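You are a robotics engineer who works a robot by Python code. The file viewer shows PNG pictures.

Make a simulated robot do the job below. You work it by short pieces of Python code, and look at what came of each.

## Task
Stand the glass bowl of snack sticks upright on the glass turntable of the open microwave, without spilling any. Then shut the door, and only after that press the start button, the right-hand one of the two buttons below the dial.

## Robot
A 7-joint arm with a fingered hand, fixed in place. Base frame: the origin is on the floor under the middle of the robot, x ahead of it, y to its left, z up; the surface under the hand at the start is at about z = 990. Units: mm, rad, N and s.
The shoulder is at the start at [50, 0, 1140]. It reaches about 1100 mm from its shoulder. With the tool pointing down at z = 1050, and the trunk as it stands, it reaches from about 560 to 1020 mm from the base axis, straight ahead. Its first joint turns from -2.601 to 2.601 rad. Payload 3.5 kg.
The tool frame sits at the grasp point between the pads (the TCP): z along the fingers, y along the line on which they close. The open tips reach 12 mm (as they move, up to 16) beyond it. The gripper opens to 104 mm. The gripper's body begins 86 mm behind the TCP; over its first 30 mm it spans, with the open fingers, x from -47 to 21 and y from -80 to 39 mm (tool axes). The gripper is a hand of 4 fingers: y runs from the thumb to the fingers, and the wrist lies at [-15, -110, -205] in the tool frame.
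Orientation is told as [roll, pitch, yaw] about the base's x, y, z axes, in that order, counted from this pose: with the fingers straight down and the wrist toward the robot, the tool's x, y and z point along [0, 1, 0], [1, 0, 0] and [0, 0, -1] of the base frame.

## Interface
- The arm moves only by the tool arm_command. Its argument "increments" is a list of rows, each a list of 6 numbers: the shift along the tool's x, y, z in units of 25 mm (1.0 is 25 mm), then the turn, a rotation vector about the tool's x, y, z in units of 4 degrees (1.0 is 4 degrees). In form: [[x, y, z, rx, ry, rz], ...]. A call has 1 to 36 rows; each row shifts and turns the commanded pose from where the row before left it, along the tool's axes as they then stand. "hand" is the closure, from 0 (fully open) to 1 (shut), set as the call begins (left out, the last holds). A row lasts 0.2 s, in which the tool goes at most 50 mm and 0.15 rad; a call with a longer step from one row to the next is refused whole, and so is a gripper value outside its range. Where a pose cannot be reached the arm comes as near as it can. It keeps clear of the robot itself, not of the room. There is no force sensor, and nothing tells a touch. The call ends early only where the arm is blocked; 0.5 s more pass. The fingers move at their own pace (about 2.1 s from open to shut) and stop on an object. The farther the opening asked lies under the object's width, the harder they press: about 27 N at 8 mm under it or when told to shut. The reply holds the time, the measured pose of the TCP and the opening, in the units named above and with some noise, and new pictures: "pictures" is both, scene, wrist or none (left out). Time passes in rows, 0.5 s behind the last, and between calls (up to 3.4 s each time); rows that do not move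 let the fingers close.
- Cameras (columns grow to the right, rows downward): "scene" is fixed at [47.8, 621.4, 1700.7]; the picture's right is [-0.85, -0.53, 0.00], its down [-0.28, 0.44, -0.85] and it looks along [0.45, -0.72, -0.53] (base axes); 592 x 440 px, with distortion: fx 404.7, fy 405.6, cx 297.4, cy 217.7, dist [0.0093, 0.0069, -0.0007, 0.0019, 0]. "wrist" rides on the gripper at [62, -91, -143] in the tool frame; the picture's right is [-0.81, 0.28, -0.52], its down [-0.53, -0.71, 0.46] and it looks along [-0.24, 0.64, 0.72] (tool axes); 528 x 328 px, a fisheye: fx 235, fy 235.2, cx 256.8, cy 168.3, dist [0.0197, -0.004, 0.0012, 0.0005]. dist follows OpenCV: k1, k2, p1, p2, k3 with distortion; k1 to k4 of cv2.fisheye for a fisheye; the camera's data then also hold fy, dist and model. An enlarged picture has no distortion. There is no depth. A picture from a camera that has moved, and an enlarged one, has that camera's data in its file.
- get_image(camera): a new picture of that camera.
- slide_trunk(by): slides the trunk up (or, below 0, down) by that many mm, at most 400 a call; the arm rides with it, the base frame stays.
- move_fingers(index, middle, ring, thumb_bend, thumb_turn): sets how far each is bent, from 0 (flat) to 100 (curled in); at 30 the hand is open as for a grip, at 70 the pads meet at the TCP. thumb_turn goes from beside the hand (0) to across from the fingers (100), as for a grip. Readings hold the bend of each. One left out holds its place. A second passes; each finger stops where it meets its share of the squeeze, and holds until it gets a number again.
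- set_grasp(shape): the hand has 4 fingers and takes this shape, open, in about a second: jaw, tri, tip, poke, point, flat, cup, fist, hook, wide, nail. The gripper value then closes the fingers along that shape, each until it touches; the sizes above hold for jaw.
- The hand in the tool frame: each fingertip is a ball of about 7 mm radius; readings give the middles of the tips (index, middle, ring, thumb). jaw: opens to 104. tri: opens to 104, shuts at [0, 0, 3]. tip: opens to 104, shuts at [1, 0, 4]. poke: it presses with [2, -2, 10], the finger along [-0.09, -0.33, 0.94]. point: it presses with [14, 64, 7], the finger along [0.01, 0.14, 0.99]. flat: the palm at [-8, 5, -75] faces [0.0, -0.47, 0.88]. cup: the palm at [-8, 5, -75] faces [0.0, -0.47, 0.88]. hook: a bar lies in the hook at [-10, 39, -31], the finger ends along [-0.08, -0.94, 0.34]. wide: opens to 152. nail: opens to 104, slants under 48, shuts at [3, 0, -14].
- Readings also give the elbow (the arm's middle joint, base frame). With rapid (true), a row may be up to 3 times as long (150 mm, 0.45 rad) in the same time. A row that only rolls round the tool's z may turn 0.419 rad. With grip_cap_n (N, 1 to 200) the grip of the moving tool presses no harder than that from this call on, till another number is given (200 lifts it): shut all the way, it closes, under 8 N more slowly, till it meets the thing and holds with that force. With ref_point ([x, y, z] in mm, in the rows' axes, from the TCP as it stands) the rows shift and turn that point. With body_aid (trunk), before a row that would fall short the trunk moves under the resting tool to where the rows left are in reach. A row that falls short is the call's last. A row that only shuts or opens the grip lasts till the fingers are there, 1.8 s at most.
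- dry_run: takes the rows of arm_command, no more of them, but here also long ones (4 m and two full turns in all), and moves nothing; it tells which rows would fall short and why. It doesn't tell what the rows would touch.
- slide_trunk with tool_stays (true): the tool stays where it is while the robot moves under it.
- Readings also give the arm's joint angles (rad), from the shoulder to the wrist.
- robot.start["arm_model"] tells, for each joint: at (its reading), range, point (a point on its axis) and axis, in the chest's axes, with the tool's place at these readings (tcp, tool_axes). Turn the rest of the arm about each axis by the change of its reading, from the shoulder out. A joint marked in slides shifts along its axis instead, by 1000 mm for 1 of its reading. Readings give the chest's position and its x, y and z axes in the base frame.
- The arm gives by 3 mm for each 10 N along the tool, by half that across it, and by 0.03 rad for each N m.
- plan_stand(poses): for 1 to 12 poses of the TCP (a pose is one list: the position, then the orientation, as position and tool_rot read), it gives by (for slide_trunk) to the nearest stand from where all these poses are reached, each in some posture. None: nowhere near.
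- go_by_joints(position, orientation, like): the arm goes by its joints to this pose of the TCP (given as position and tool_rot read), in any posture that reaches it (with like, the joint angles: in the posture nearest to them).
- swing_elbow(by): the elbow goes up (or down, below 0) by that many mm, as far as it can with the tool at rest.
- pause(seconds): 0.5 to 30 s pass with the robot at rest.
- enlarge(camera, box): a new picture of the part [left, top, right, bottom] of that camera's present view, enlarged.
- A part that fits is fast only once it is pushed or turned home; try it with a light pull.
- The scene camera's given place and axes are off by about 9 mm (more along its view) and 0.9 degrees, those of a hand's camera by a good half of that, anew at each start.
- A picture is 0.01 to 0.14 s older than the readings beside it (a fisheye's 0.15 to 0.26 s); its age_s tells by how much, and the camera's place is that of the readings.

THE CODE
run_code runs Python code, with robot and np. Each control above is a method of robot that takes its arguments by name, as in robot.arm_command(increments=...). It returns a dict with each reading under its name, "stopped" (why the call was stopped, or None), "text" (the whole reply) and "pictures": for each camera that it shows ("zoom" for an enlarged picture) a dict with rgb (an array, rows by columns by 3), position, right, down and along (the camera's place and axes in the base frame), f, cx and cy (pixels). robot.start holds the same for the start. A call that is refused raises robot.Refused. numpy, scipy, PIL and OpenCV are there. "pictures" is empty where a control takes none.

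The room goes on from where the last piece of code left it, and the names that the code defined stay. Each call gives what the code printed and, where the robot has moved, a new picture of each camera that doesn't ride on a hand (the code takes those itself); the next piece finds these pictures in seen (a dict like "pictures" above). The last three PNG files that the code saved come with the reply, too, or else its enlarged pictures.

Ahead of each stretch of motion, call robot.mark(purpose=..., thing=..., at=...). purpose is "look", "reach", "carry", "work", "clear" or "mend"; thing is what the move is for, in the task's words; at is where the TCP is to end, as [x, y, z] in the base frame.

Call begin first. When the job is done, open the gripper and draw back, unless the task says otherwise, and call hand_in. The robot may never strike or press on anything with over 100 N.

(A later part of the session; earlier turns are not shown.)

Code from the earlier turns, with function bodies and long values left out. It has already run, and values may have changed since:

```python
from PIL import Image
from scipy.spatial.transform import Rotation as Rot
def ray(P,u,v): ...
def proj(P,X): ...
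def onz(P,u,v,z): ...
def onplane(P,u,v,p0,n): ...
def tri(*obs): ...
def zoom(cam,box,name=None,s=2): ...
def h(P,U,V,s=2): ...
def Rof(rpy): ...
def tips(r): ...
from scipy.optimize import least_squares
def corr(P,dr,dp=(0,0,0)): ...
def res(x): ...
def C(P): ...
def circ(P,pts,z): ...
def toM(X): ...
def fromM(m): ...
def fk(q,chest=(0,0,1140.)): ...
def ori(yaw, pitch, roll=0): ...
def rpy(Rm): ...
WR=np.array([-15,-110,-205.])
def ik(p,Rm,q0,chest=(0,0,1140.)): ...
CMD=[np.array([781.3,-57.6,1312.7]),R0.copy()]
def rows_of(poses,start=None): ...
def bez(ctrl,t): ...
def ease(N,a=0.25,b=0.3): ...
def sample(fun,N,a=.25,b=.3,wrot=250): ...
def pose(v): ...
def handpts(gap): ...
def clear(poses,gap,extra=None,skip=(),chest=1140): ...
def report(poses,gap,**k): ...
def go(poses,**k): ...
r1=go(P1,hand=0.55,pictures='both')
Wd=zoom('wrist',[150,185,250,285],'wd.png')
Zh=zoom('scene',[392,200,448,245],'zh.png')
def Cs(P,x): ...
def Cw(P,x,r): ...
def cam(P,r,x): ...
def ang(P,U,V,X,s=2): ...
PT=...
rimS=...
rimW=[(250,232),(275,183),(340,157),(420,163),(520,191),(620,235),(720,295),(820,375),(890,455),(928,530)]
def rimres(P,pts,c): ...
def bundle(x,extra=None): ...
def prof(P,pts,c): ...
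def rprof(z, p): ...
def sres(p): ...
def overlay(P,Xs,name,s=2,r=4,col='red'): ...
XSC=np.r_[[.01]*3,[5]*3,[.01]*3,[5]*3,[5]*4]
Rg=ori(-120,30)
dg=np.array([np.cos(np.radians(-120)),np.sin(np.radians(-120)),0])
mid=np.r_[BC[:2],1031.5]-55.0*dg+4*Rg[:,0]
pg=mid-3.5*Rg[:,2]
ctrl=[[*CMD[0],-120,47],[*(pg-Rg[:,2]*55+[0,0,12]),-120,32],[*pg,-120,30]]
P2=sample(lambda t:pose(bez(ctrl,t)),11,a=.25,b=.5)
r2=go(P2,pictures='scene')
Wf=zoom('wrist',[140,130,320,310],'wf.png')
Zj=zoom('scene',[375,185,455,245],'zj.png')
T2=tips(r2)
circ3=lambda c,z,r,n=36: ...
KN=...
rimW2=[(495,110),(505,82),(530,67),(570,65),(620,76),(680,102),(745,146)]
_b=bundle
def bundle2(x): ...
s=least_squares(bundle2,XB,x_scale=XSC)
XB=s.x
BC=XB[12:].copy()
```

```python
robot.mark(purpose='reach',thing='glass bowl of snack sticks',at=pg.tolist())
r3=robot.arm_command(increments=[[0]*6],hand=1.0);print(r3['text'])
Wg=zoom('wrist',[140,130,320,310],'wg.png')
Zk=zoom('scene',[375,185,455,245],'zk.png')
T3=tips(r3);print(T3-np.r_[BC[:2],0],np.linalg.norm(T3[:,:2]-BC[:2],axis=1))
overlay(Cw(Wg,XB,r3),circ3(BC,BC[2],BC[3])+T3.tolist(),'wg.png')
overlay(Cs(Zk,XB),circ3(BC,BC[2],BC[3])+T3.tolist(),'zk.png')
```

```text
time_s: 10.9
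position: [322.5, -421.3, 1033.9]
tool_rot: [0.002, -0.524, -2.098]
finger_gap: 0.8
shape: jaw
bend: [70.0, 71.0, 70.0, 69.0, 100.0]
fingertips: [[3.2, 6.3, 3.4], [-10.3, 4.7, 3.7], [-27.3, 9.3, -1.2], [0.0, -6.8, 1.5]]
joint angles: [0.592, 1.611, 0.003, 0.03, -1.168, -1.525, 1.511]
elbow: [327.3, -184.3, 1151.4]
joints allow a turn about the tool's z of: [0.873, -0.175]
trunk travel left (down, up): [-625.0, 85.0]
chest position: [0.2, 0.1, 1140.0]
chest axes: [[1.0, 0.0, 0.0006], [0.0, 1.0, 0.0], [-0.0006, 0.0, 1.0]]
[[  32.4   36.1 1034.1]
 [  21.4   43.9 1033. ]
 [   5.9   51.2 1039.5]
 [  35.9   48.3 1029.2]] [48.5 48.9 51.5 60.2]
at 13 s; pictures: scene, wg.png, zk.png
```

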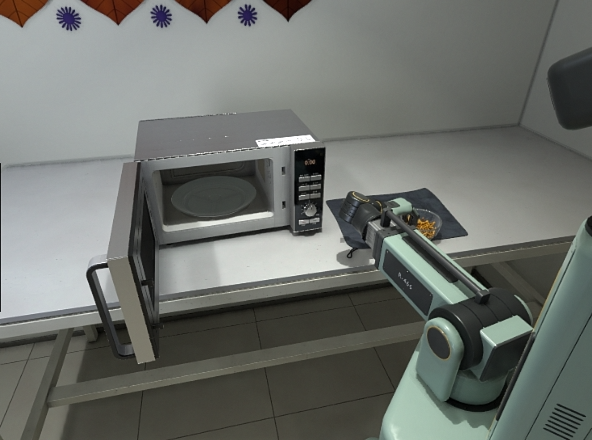

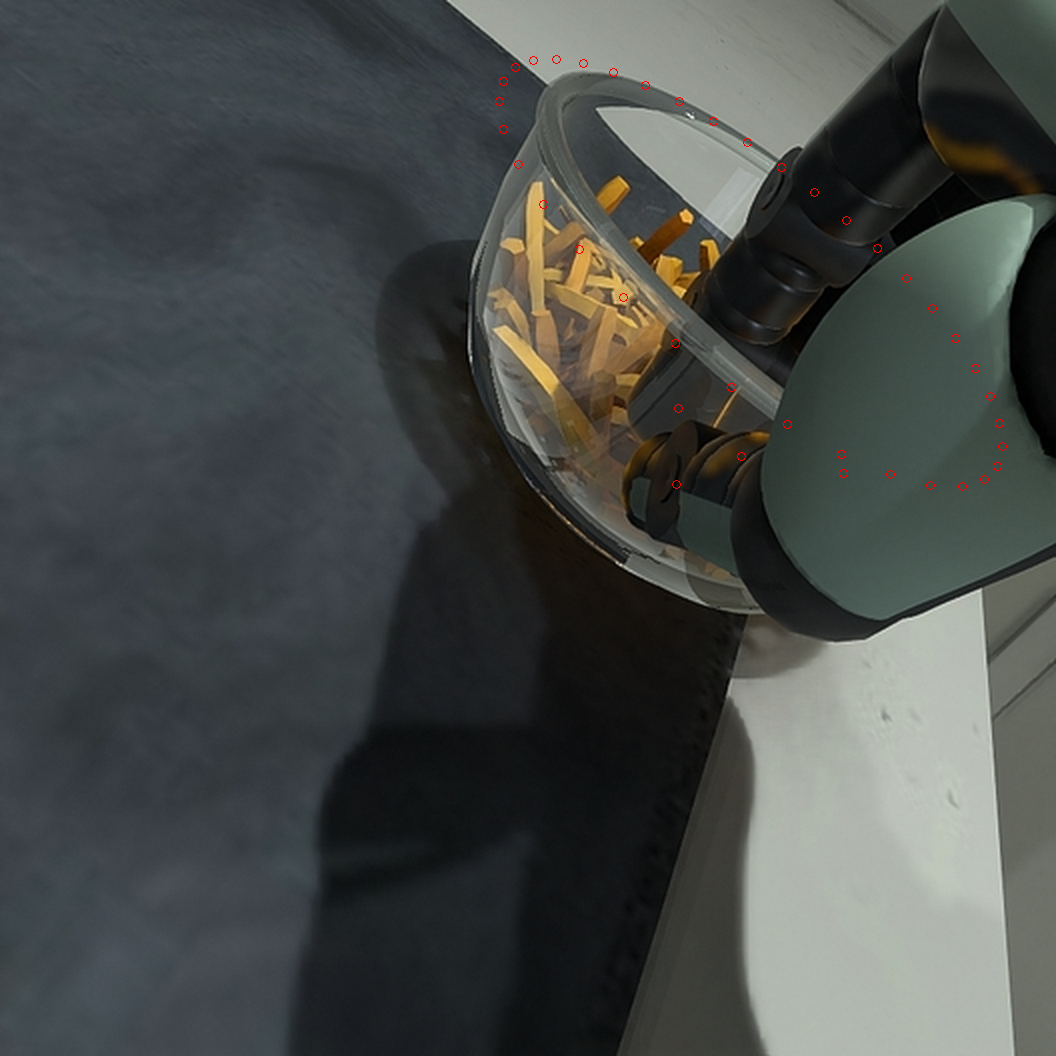

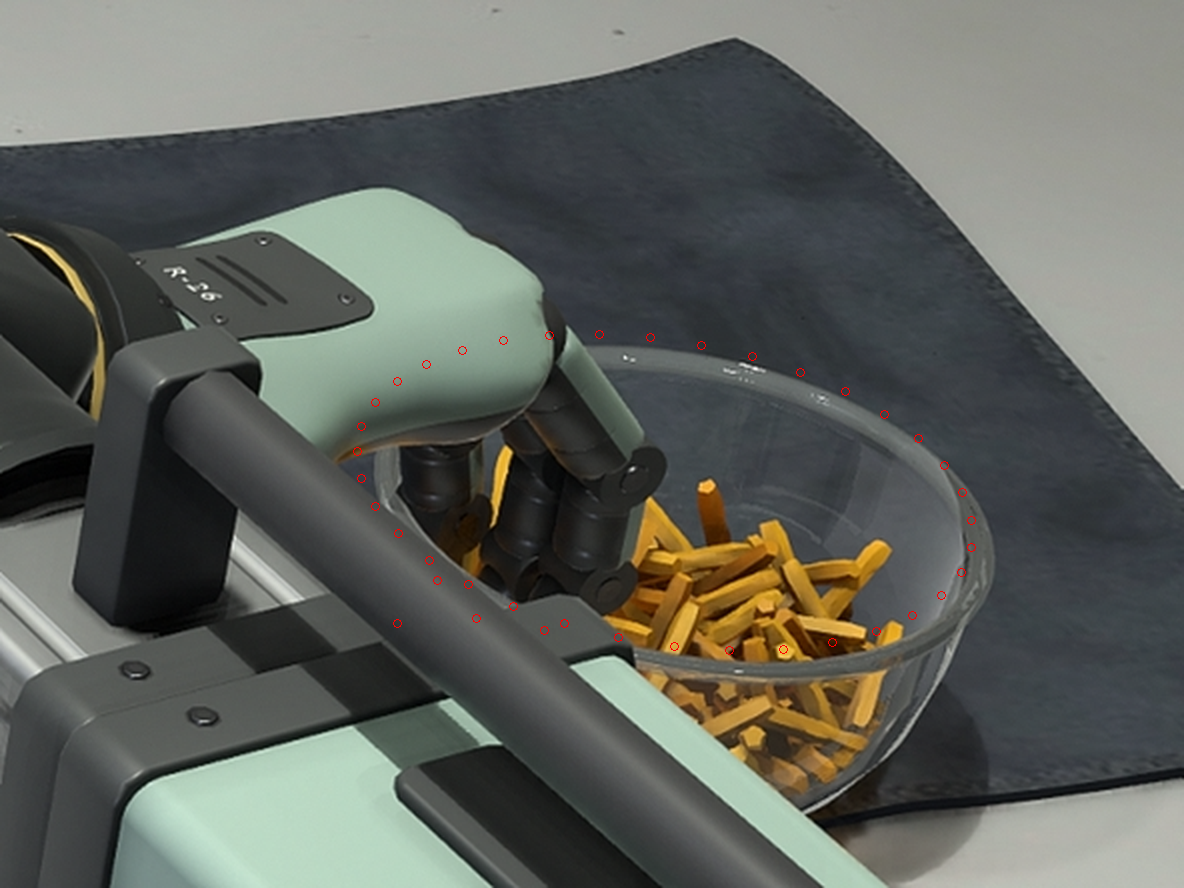

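```python
p0=CMD[0].copy()
P3=sample(lambda t:pose([*(p0+np.array([0,0,36.])*t),-120,30]),7,a=.5,b=.4)
robot.mark(purpose='carry',thing='glass bowl of snack sticks',at=P3[-1][0].tolist())
r4=go(P3)
Wh=zoom('wrist',[140,130,320,310],'wh.png')
Zl=zoom('scene',[380,178,460,238],'zl.png')
T4=tips(r4)
```

```text
time_s: 15.4
position: [322.7, -419.5, 1069.5]
tool_rot: [0.001, -0.523, -2.097]
finger_gap: 0.0
shape: jaw
bend: [70.0, 71.0, 70.0, 69.0, 100.0]
fingertips: [[5.8, 7.5, 3.5], [-13.4, 4.4, 3.4], [-27.5, 8.0, -0.6], [1.6, -6.8, 1.6]]
joint angles: [0.59, 1.693, 0.005, 0.031, -1.166, -1.559, 1.433]
elbow: [327.2, -186.0, 1182.1]
joints allow a turn about the tool's z of: [0.698, -0.175]
trunk travel left (down, up): [-625.0, 85.0]
chest position: [0.2, 0.0, 1140.0]
chest axes: [[1.0, 0.0, 0.0006], [0.0, 1.0, 0.0001], [-0.0006, -0.0001, 1.0]]
stopped None err [ 1.3 -1.4 -1. ] [ 0.  -0.1 -0.1]
at 15 s; pictures: scene, wh.png, zl.png
```

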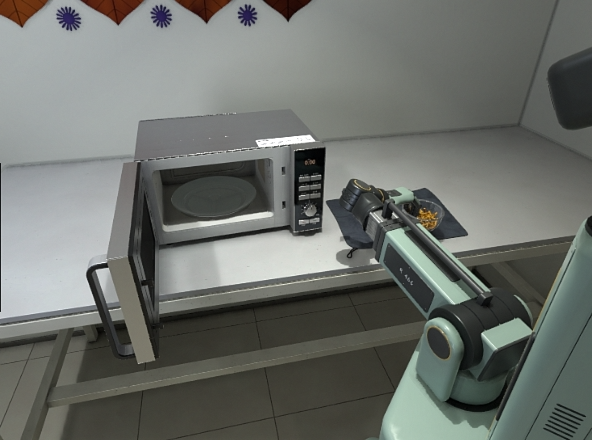

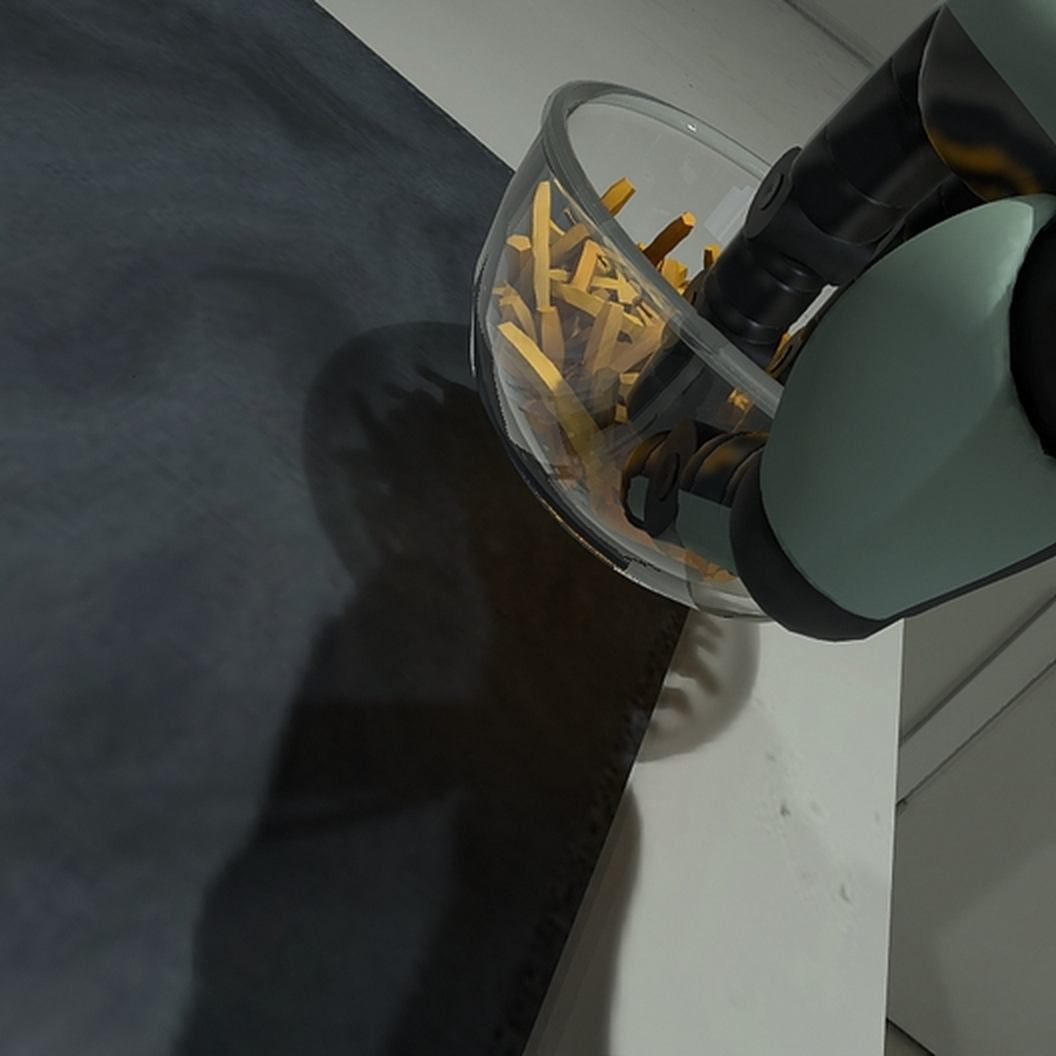

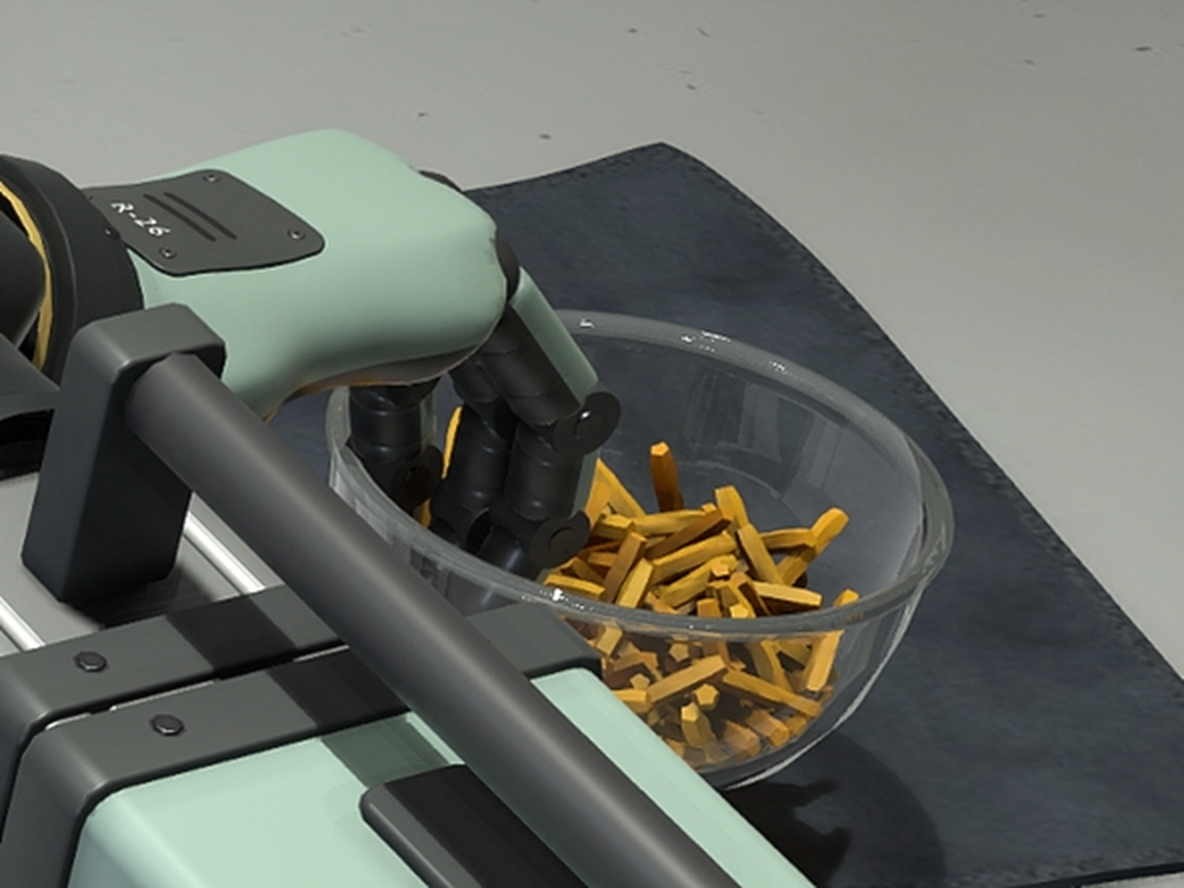

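```python
def torusfit(views,c0,Rmaj=None,rmin=2.2,n0=(0,0)):
    A=np.linspace(0,2*np.pi,1440,endpoint=False)
    def f(x):
        Rm=Rot.from_rotvec([x[3],x[4],0]).as_matrix();Rr=Rmaj or x[5]
        Cc=x[:3]+Rr*(np.cos(A)[:,None]*Rm[:,0]+np.sin(A)[:,None]*Rm[:,1]);out=[]
        for P,pts,side in views:
            for q in pts:
                o,d=ray(*h(P,*q));V=Cc-o;D=np.linalg.norm(V-(V@d)[:,None]*d,axis=1).min()
                X=o+d*((x[:3]-o)@Rm[:,2])/(d@Rm[:,2]);sg=1 if np.linalg.norm(X-x[:3])>Rr else -1
                out.append(sg*D-side*rmin)
        return np.array(out)
    x0=np.r_[c0,n0] if Rmaj else np.r_[c0,n0,58.5]
    s=least_squares(f,x0,x_scale=[1,1,1,.02,.02,1][:len(x0)],diff_step=None)
    return s.x,s.fun
x,f=torusfit([(Cs(Zh,XB),rimS,1),(Cw(Wd,XB,r1),rimW,1),(Cw(Wf,XB,r2),rimW2,1),(Cs(Zh,XB),[(290,468),(400,528),(520,561),(650,573),(780,566),(880,545),(950,505)],1)],BC[:3]);print(x,np.degrees(x[3:5]),f)
RMAJ=x[5];RIM0=x.copy()
x,f=torusfit([(Cs(Zl,XB),[(600,310),(680,321),(760,345),(840,385),(905,435),(945,490),(954,530),(935,578),(880,615),(800,637),(700,640),(600,625),(500,592),(420,552),(326,420)],1),(Cw(Wh,XB,r4),[(541,130),(550,95),(580,80),(630,86),(690,110),(750,147),(556,185),(600,250),(680,340),(760,405)],1)],BC[:3]+[-7,4,36],RMAJ);print(x,np.degrees(x[3:5]),f)
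def inhand(x,r):
    Rm=Rof(r['tool_rot']);nb=Rot.from_rotvec([x[3],x[4],0]).as_matrix()[:,2]
    return Rm.T@(x[:3]-np.array(r['position'])),Rm.T@nb
cH,nH=inhand(x,r4);print(cH,nH.round(3).tolist(),'level pitch',np.degrees(np.arctan2(nH[1],-nH[2])),'roll',np.degrees(np.arcsin(nH[0])))
```

```text
[ 289.5 -465.8 1047.7    0.     0.    58.4] [0.5 0.3] [ 0.7  0.  -0.1  0.3  0.2  0.2  0.4  0.3  0.1 -0.1  0.4  0.7  0.2  0.1
  0.1 -0.3 -0.2 -0.   0.1  0.  -0.3 -0.6 -0.5 -0.5 -0.5 -0.3  0.1  0.3
 -0.9 -0.   0.5  0.2 -0.5 -0.8 -0.1  0. ]
[ 283.  -459.8 1083.    -0.    -0. ] [-0.2 -2.8] [-0.6 -0.1 -0.1 -0.5 -0.5  0.1  0.7  0.8  0.2  0.1  0.  -0.  -0.2  0.3
  0.9  0.4  0.3  0.1  0.3  0.8  0.8  0.6  0.1 -0.1 -0.9]
[-14.1  54.2  15.6] [-0.043, 0.517, -0.855] level pitch 31.17891545687645 roll -2.4379732900017066
at 15 s; pictures: none, as the robot has not moved
```

```python
def bowlpts(c,n):
    n=n/np.linalg.norm(n);e1=np.cross(n,[0,1,0]);e1/=np.linalg.norm(e1);e2=np.cross(n,e1);L=[]
    for r,dz in((58.5,0),(53,-25),(44,-43),(28,-54.5)):
        for a in np.linspace(0,2*np.pi,16,endpoint=False):L.append([*(c+n*dz+r*(np.cos(a)*e1+np.sin(a)*e2)),2.5])
    return np.array(L)
BP=bowlpts(cH,nH)
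def bpose(v):
    Rm=ori(*v[3:]);return fromM(v[:3])-Rm@cH,Rm
b0=toM(CMD[0]+CMD[1]@cH);print(b0)
ctrl=[[*b0,-120,30,0],[-150,-690,1135,-119,30.5,1],[-190,-420,1140,-95,31,2],[-190,-170,1140,-52,31,2],[-75,-160,1138,-42,31,2]]
P4=sample(lambda t:bpose(bez(ctrl,t)),30,a=.25,b=.3)
Rm=P4[-1][1];print('bowl up',(Rm@nH).round(3).tolist())
report(P4,2,extra=BP)
cs=np.array([p+Rm@cH for p,Rm in P4]);print('acc',np.linalg.norm(np.diff(cs,2,axis=0),axis=1).max()/.04)
```

```text
[-140.6 -745.3 1084.1]
bowl up [-0.049, -0.06, 0.997]
n 30 max step 26.6 max turn 0.074
boom 413 501
{'top': (100, 29, 47), 'floor': (56, 29, 78), 'left': (119, 29, 49), 'right': (93, 1, 33), 'back': (324, 29, 46), 'panel': (51, 2, 33), 'dial': (53, 14, 64), 'door': (74, 25, 33), 'hooks': (70, 24, 33), 'handle': (122, 24, 33), 'table': (35, 0, 91)}
every row is in reach
fingertips at the last pose, as now bent (base frame): [[701.0, -23.0, 1124.0], [687.0, -34.0, 1123.0], [678.0, -46.0, 1128.0], [689.0, -17.0, 1118.0]]
acc 135.86888270060274
at 15 s; pictures: scene
```

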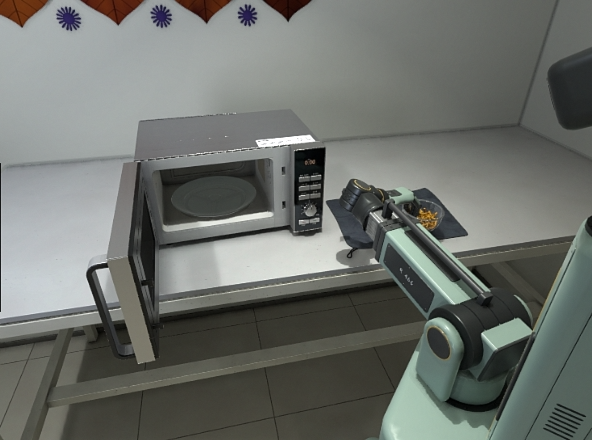

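```python
Zp=zoom('scene',[270,180,350,240]);Zq=zoom('scene',[260,125,360,200]);Zt=zoom('scene',[150,160,280,240])
ctrl=[[*b0,-120,30,0],[-147,-690,1135,-119,30.5,-1],[-182,-420,1140,-96,31,-2],[-185,-170,1140,-54,31,-2],[-75,-160,1138,-42,31,-2]]
P4=sample(lambda t:bpose(bez(ctrl,t)),28,a=.25,b=.3)
print('bowl up',(P4[-1][1]@nH).round(3).tolist(),clear(P4,2,extra=BP),min(np.linalg.norm(p+Rm@WR-[50,0,1140]) for p,Rm in P4))
robot.mark(purpose='carry',thing='glass bowl of snack sticks',at=P4[-1][0].tolist())
r5=go(P4)
W5=robot.get_image(camera='wrist')['pictures']['wrist']
Image.fromarray(W5['rgb']).resize((1056,656),Image.LANCZOS).save('w5.png')
Wi=zoom('wrist',[140,130,320,310],'wi.png')
Zm=zoom('scene',[140,140,300,260],'zm.png')
```

```text
bowl up [-0.003, -0.008, 1.0] {'top': (101, 27, 46), 'floor': (56, 27, 78), 'left': (119, 27, 49), 'right': (92, 1, 33), 'back': (324, 27, 46), 'panel': (49, 2, 33), 'dial': (48, 13, 64), 'door': (67, 23, 33), 'hooks': (67, 22, 33), 'handle': (116, 23, 33), 'table': (35, 0, 91)} 422.27738914332303
time_s: 21.6
position: [691.6, -20.5, 1122.4]
tool_rot: [-0.042, -0.542, -0.713]
finger_gap: 0.0
shape: jaw
bend: [70.0, 71.0, 70.0, 69.0, 100.0]
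fingertips: [[6.1, 6.6, 3.5], [-10.3, 4.1, 4.2], [-26.8, 8.1, -0.9], [2.5, -6.1, 1.3]]
joint angles: [-0.213, 1.773, 0.045, 0.063, -1.014, -1.108, 1.073]
elbow: [442.2, 85.7, 1222.1]
joints allow a turn about the tool's z of: [1.571, -3.142]
trunk travel left (down, up): [-625.0, 85.0]
chest position: [0.6, 0.7, 1140.0]
chest axes: [[1.0, 0.0, 0.0003], [0.0, 1.0, -0.0005], [-0.0003, 0.0005, 1.0]]
stopped None err [ 0.8  0.4 -0.6] [-0.1 -0.  -0.1]
at 22 s; pictures: scene, w5.png, wi.png, zm.png
```

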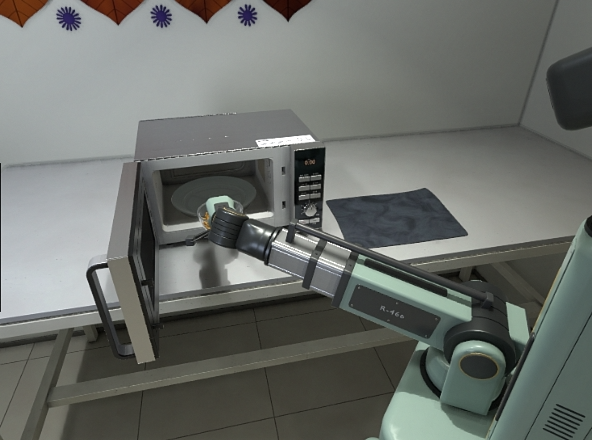

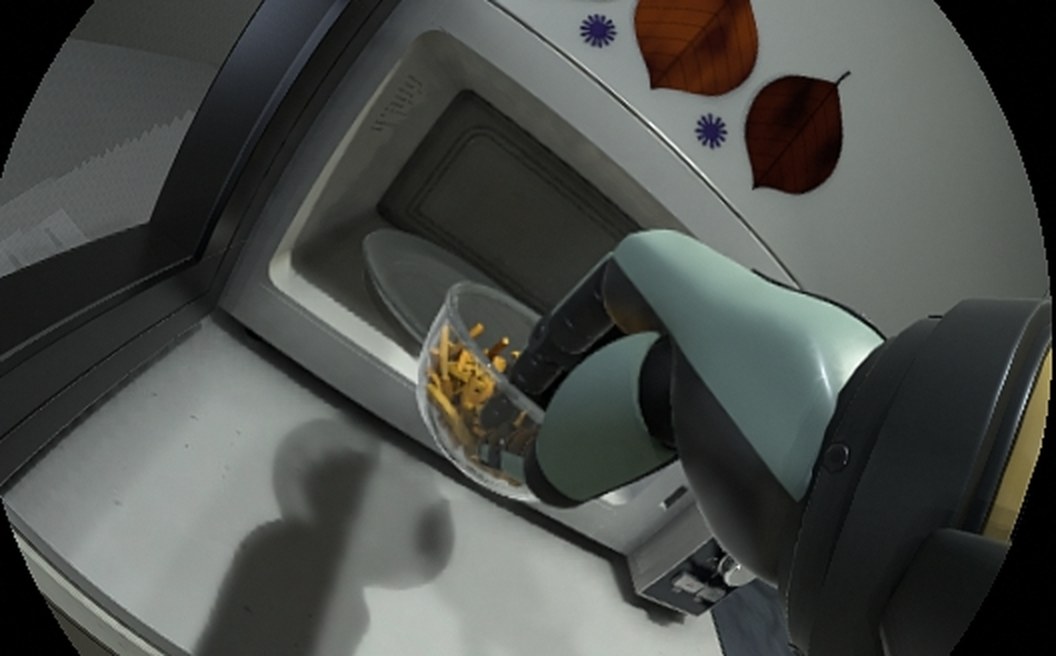

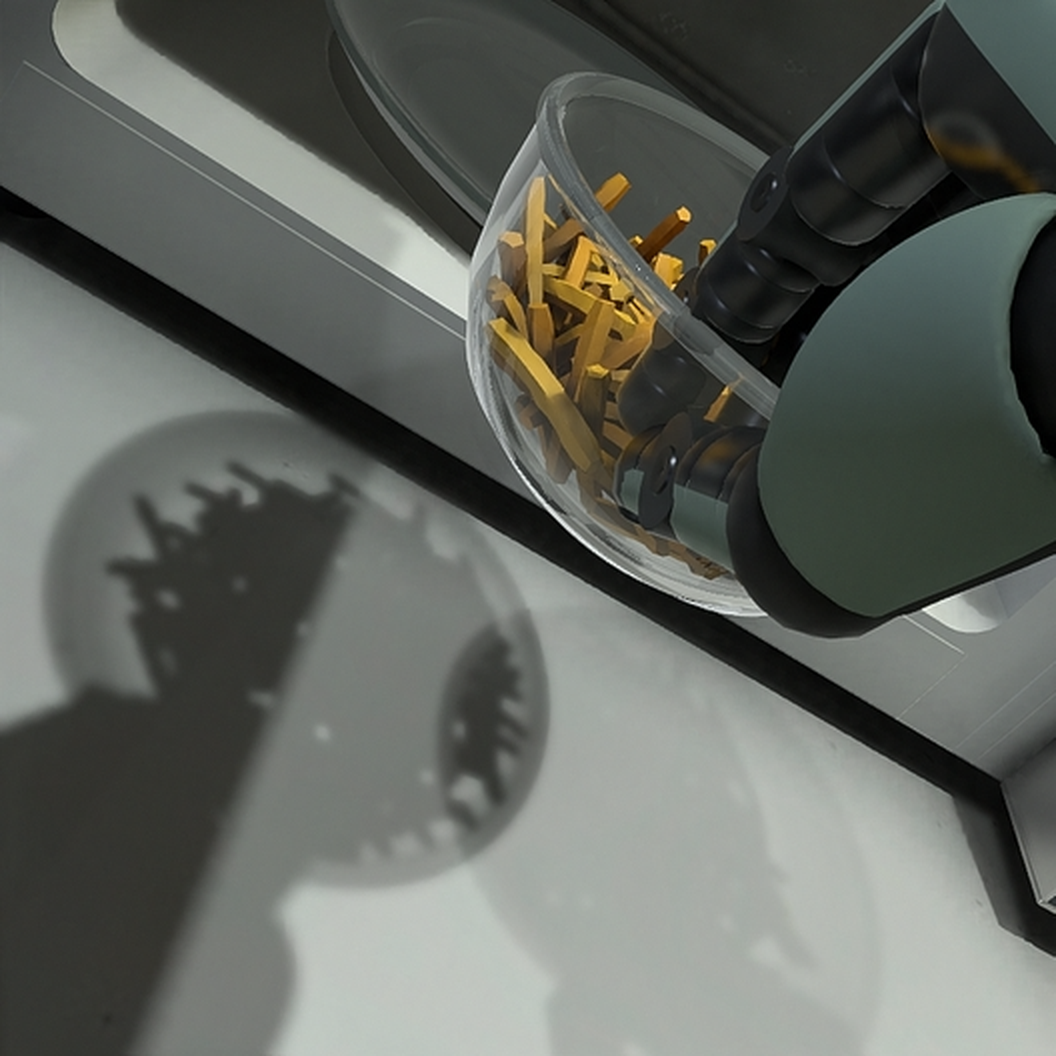

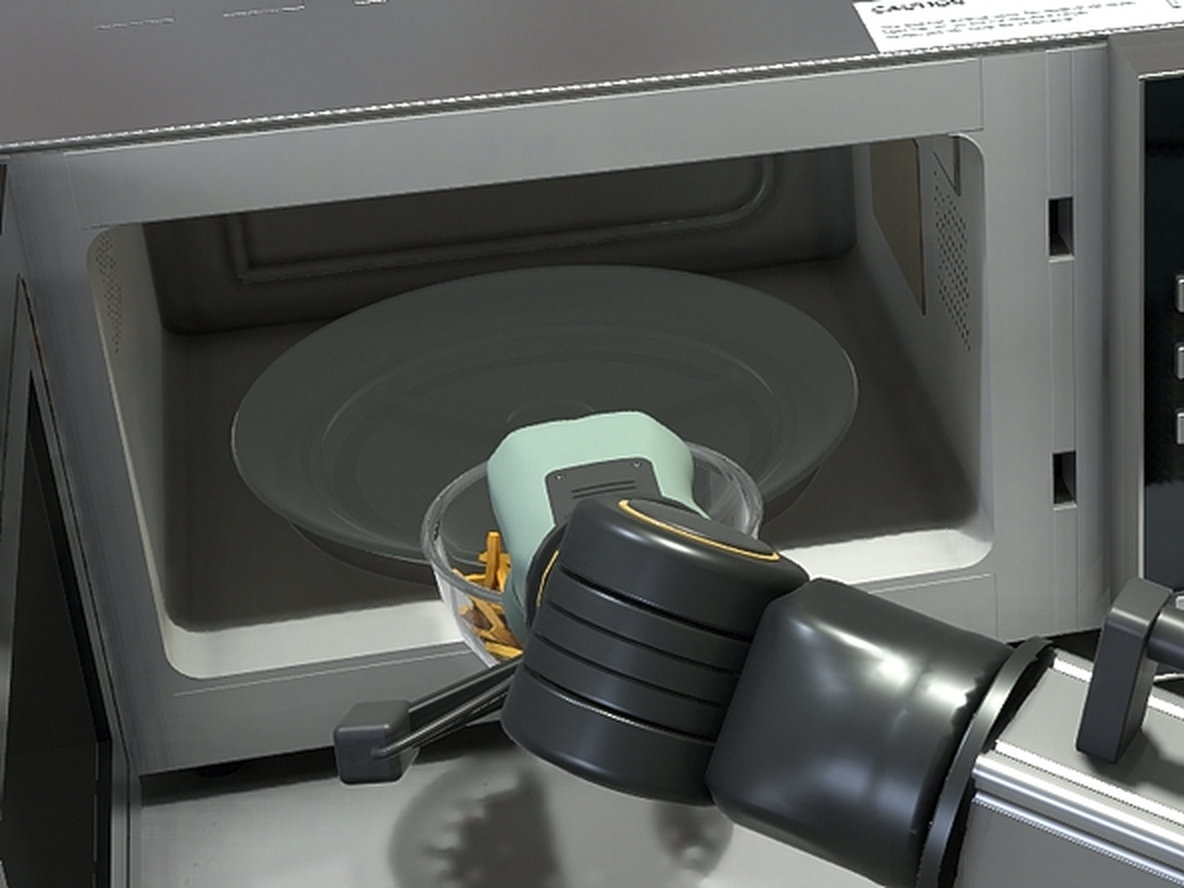

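```python
Wj=zoom('wrist',[165,85,275,195],'wj.png')
Wk=zoom('wrist',[180,0,330,130],'wk.png')
Wl=zoom('wrist',[305,240,385,320],'wl.png')
```

```text
at 22 s; pictures: wj.png, wk.png, wl.png
```

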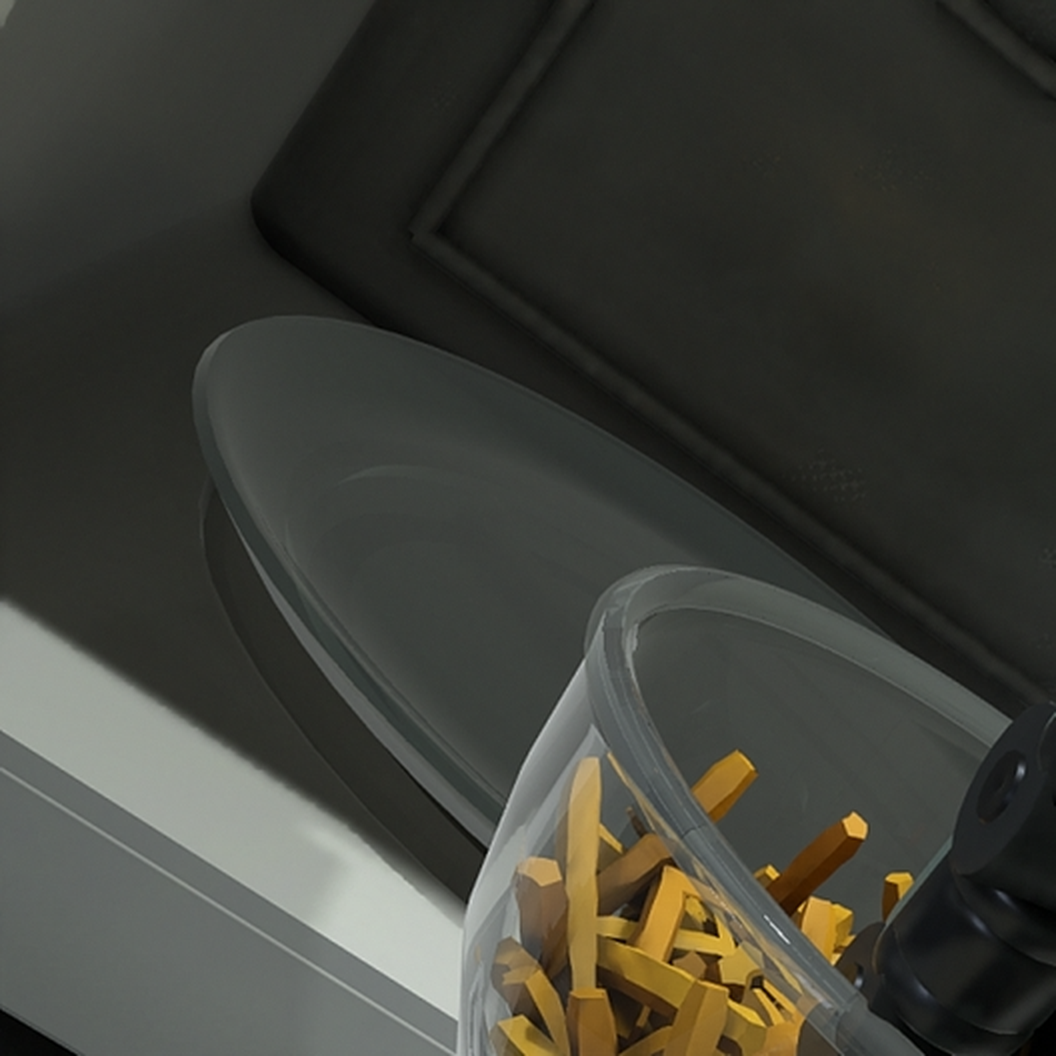

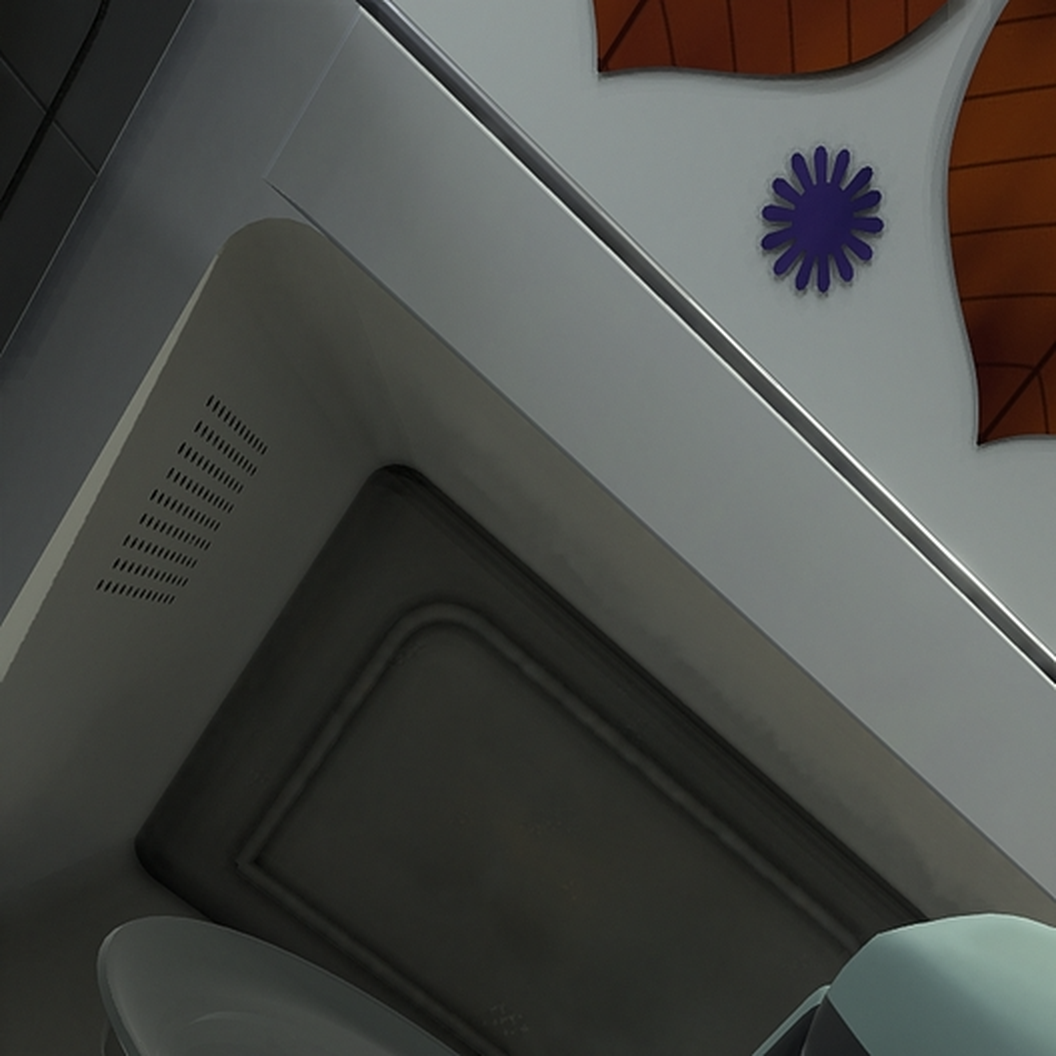

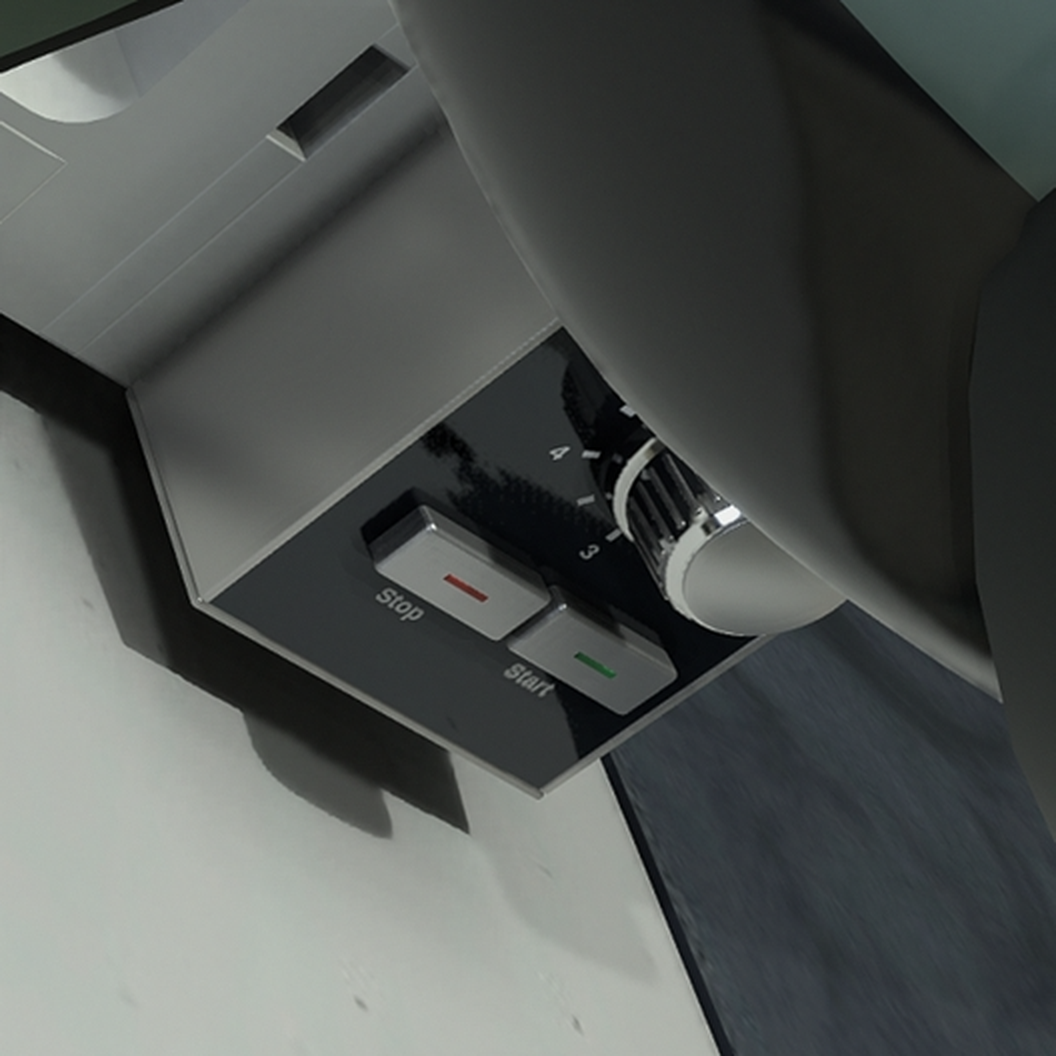

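```python
def save(P,name,s=2,gain=1):
    im=Image.fromarray(np.clip(P['rgb'].astype(float)*gain,0,255).astype(np.uint8));im.resize((im.width*s,im.height*s),Image.LANCZOS).save(name)
save(Zp,'zp.png');save(Zq,'zq.png');save(Zt,'zt.png',gain=2)
```

```text
at 22 s; pictures: zp.png, zq.png, zt.png
```

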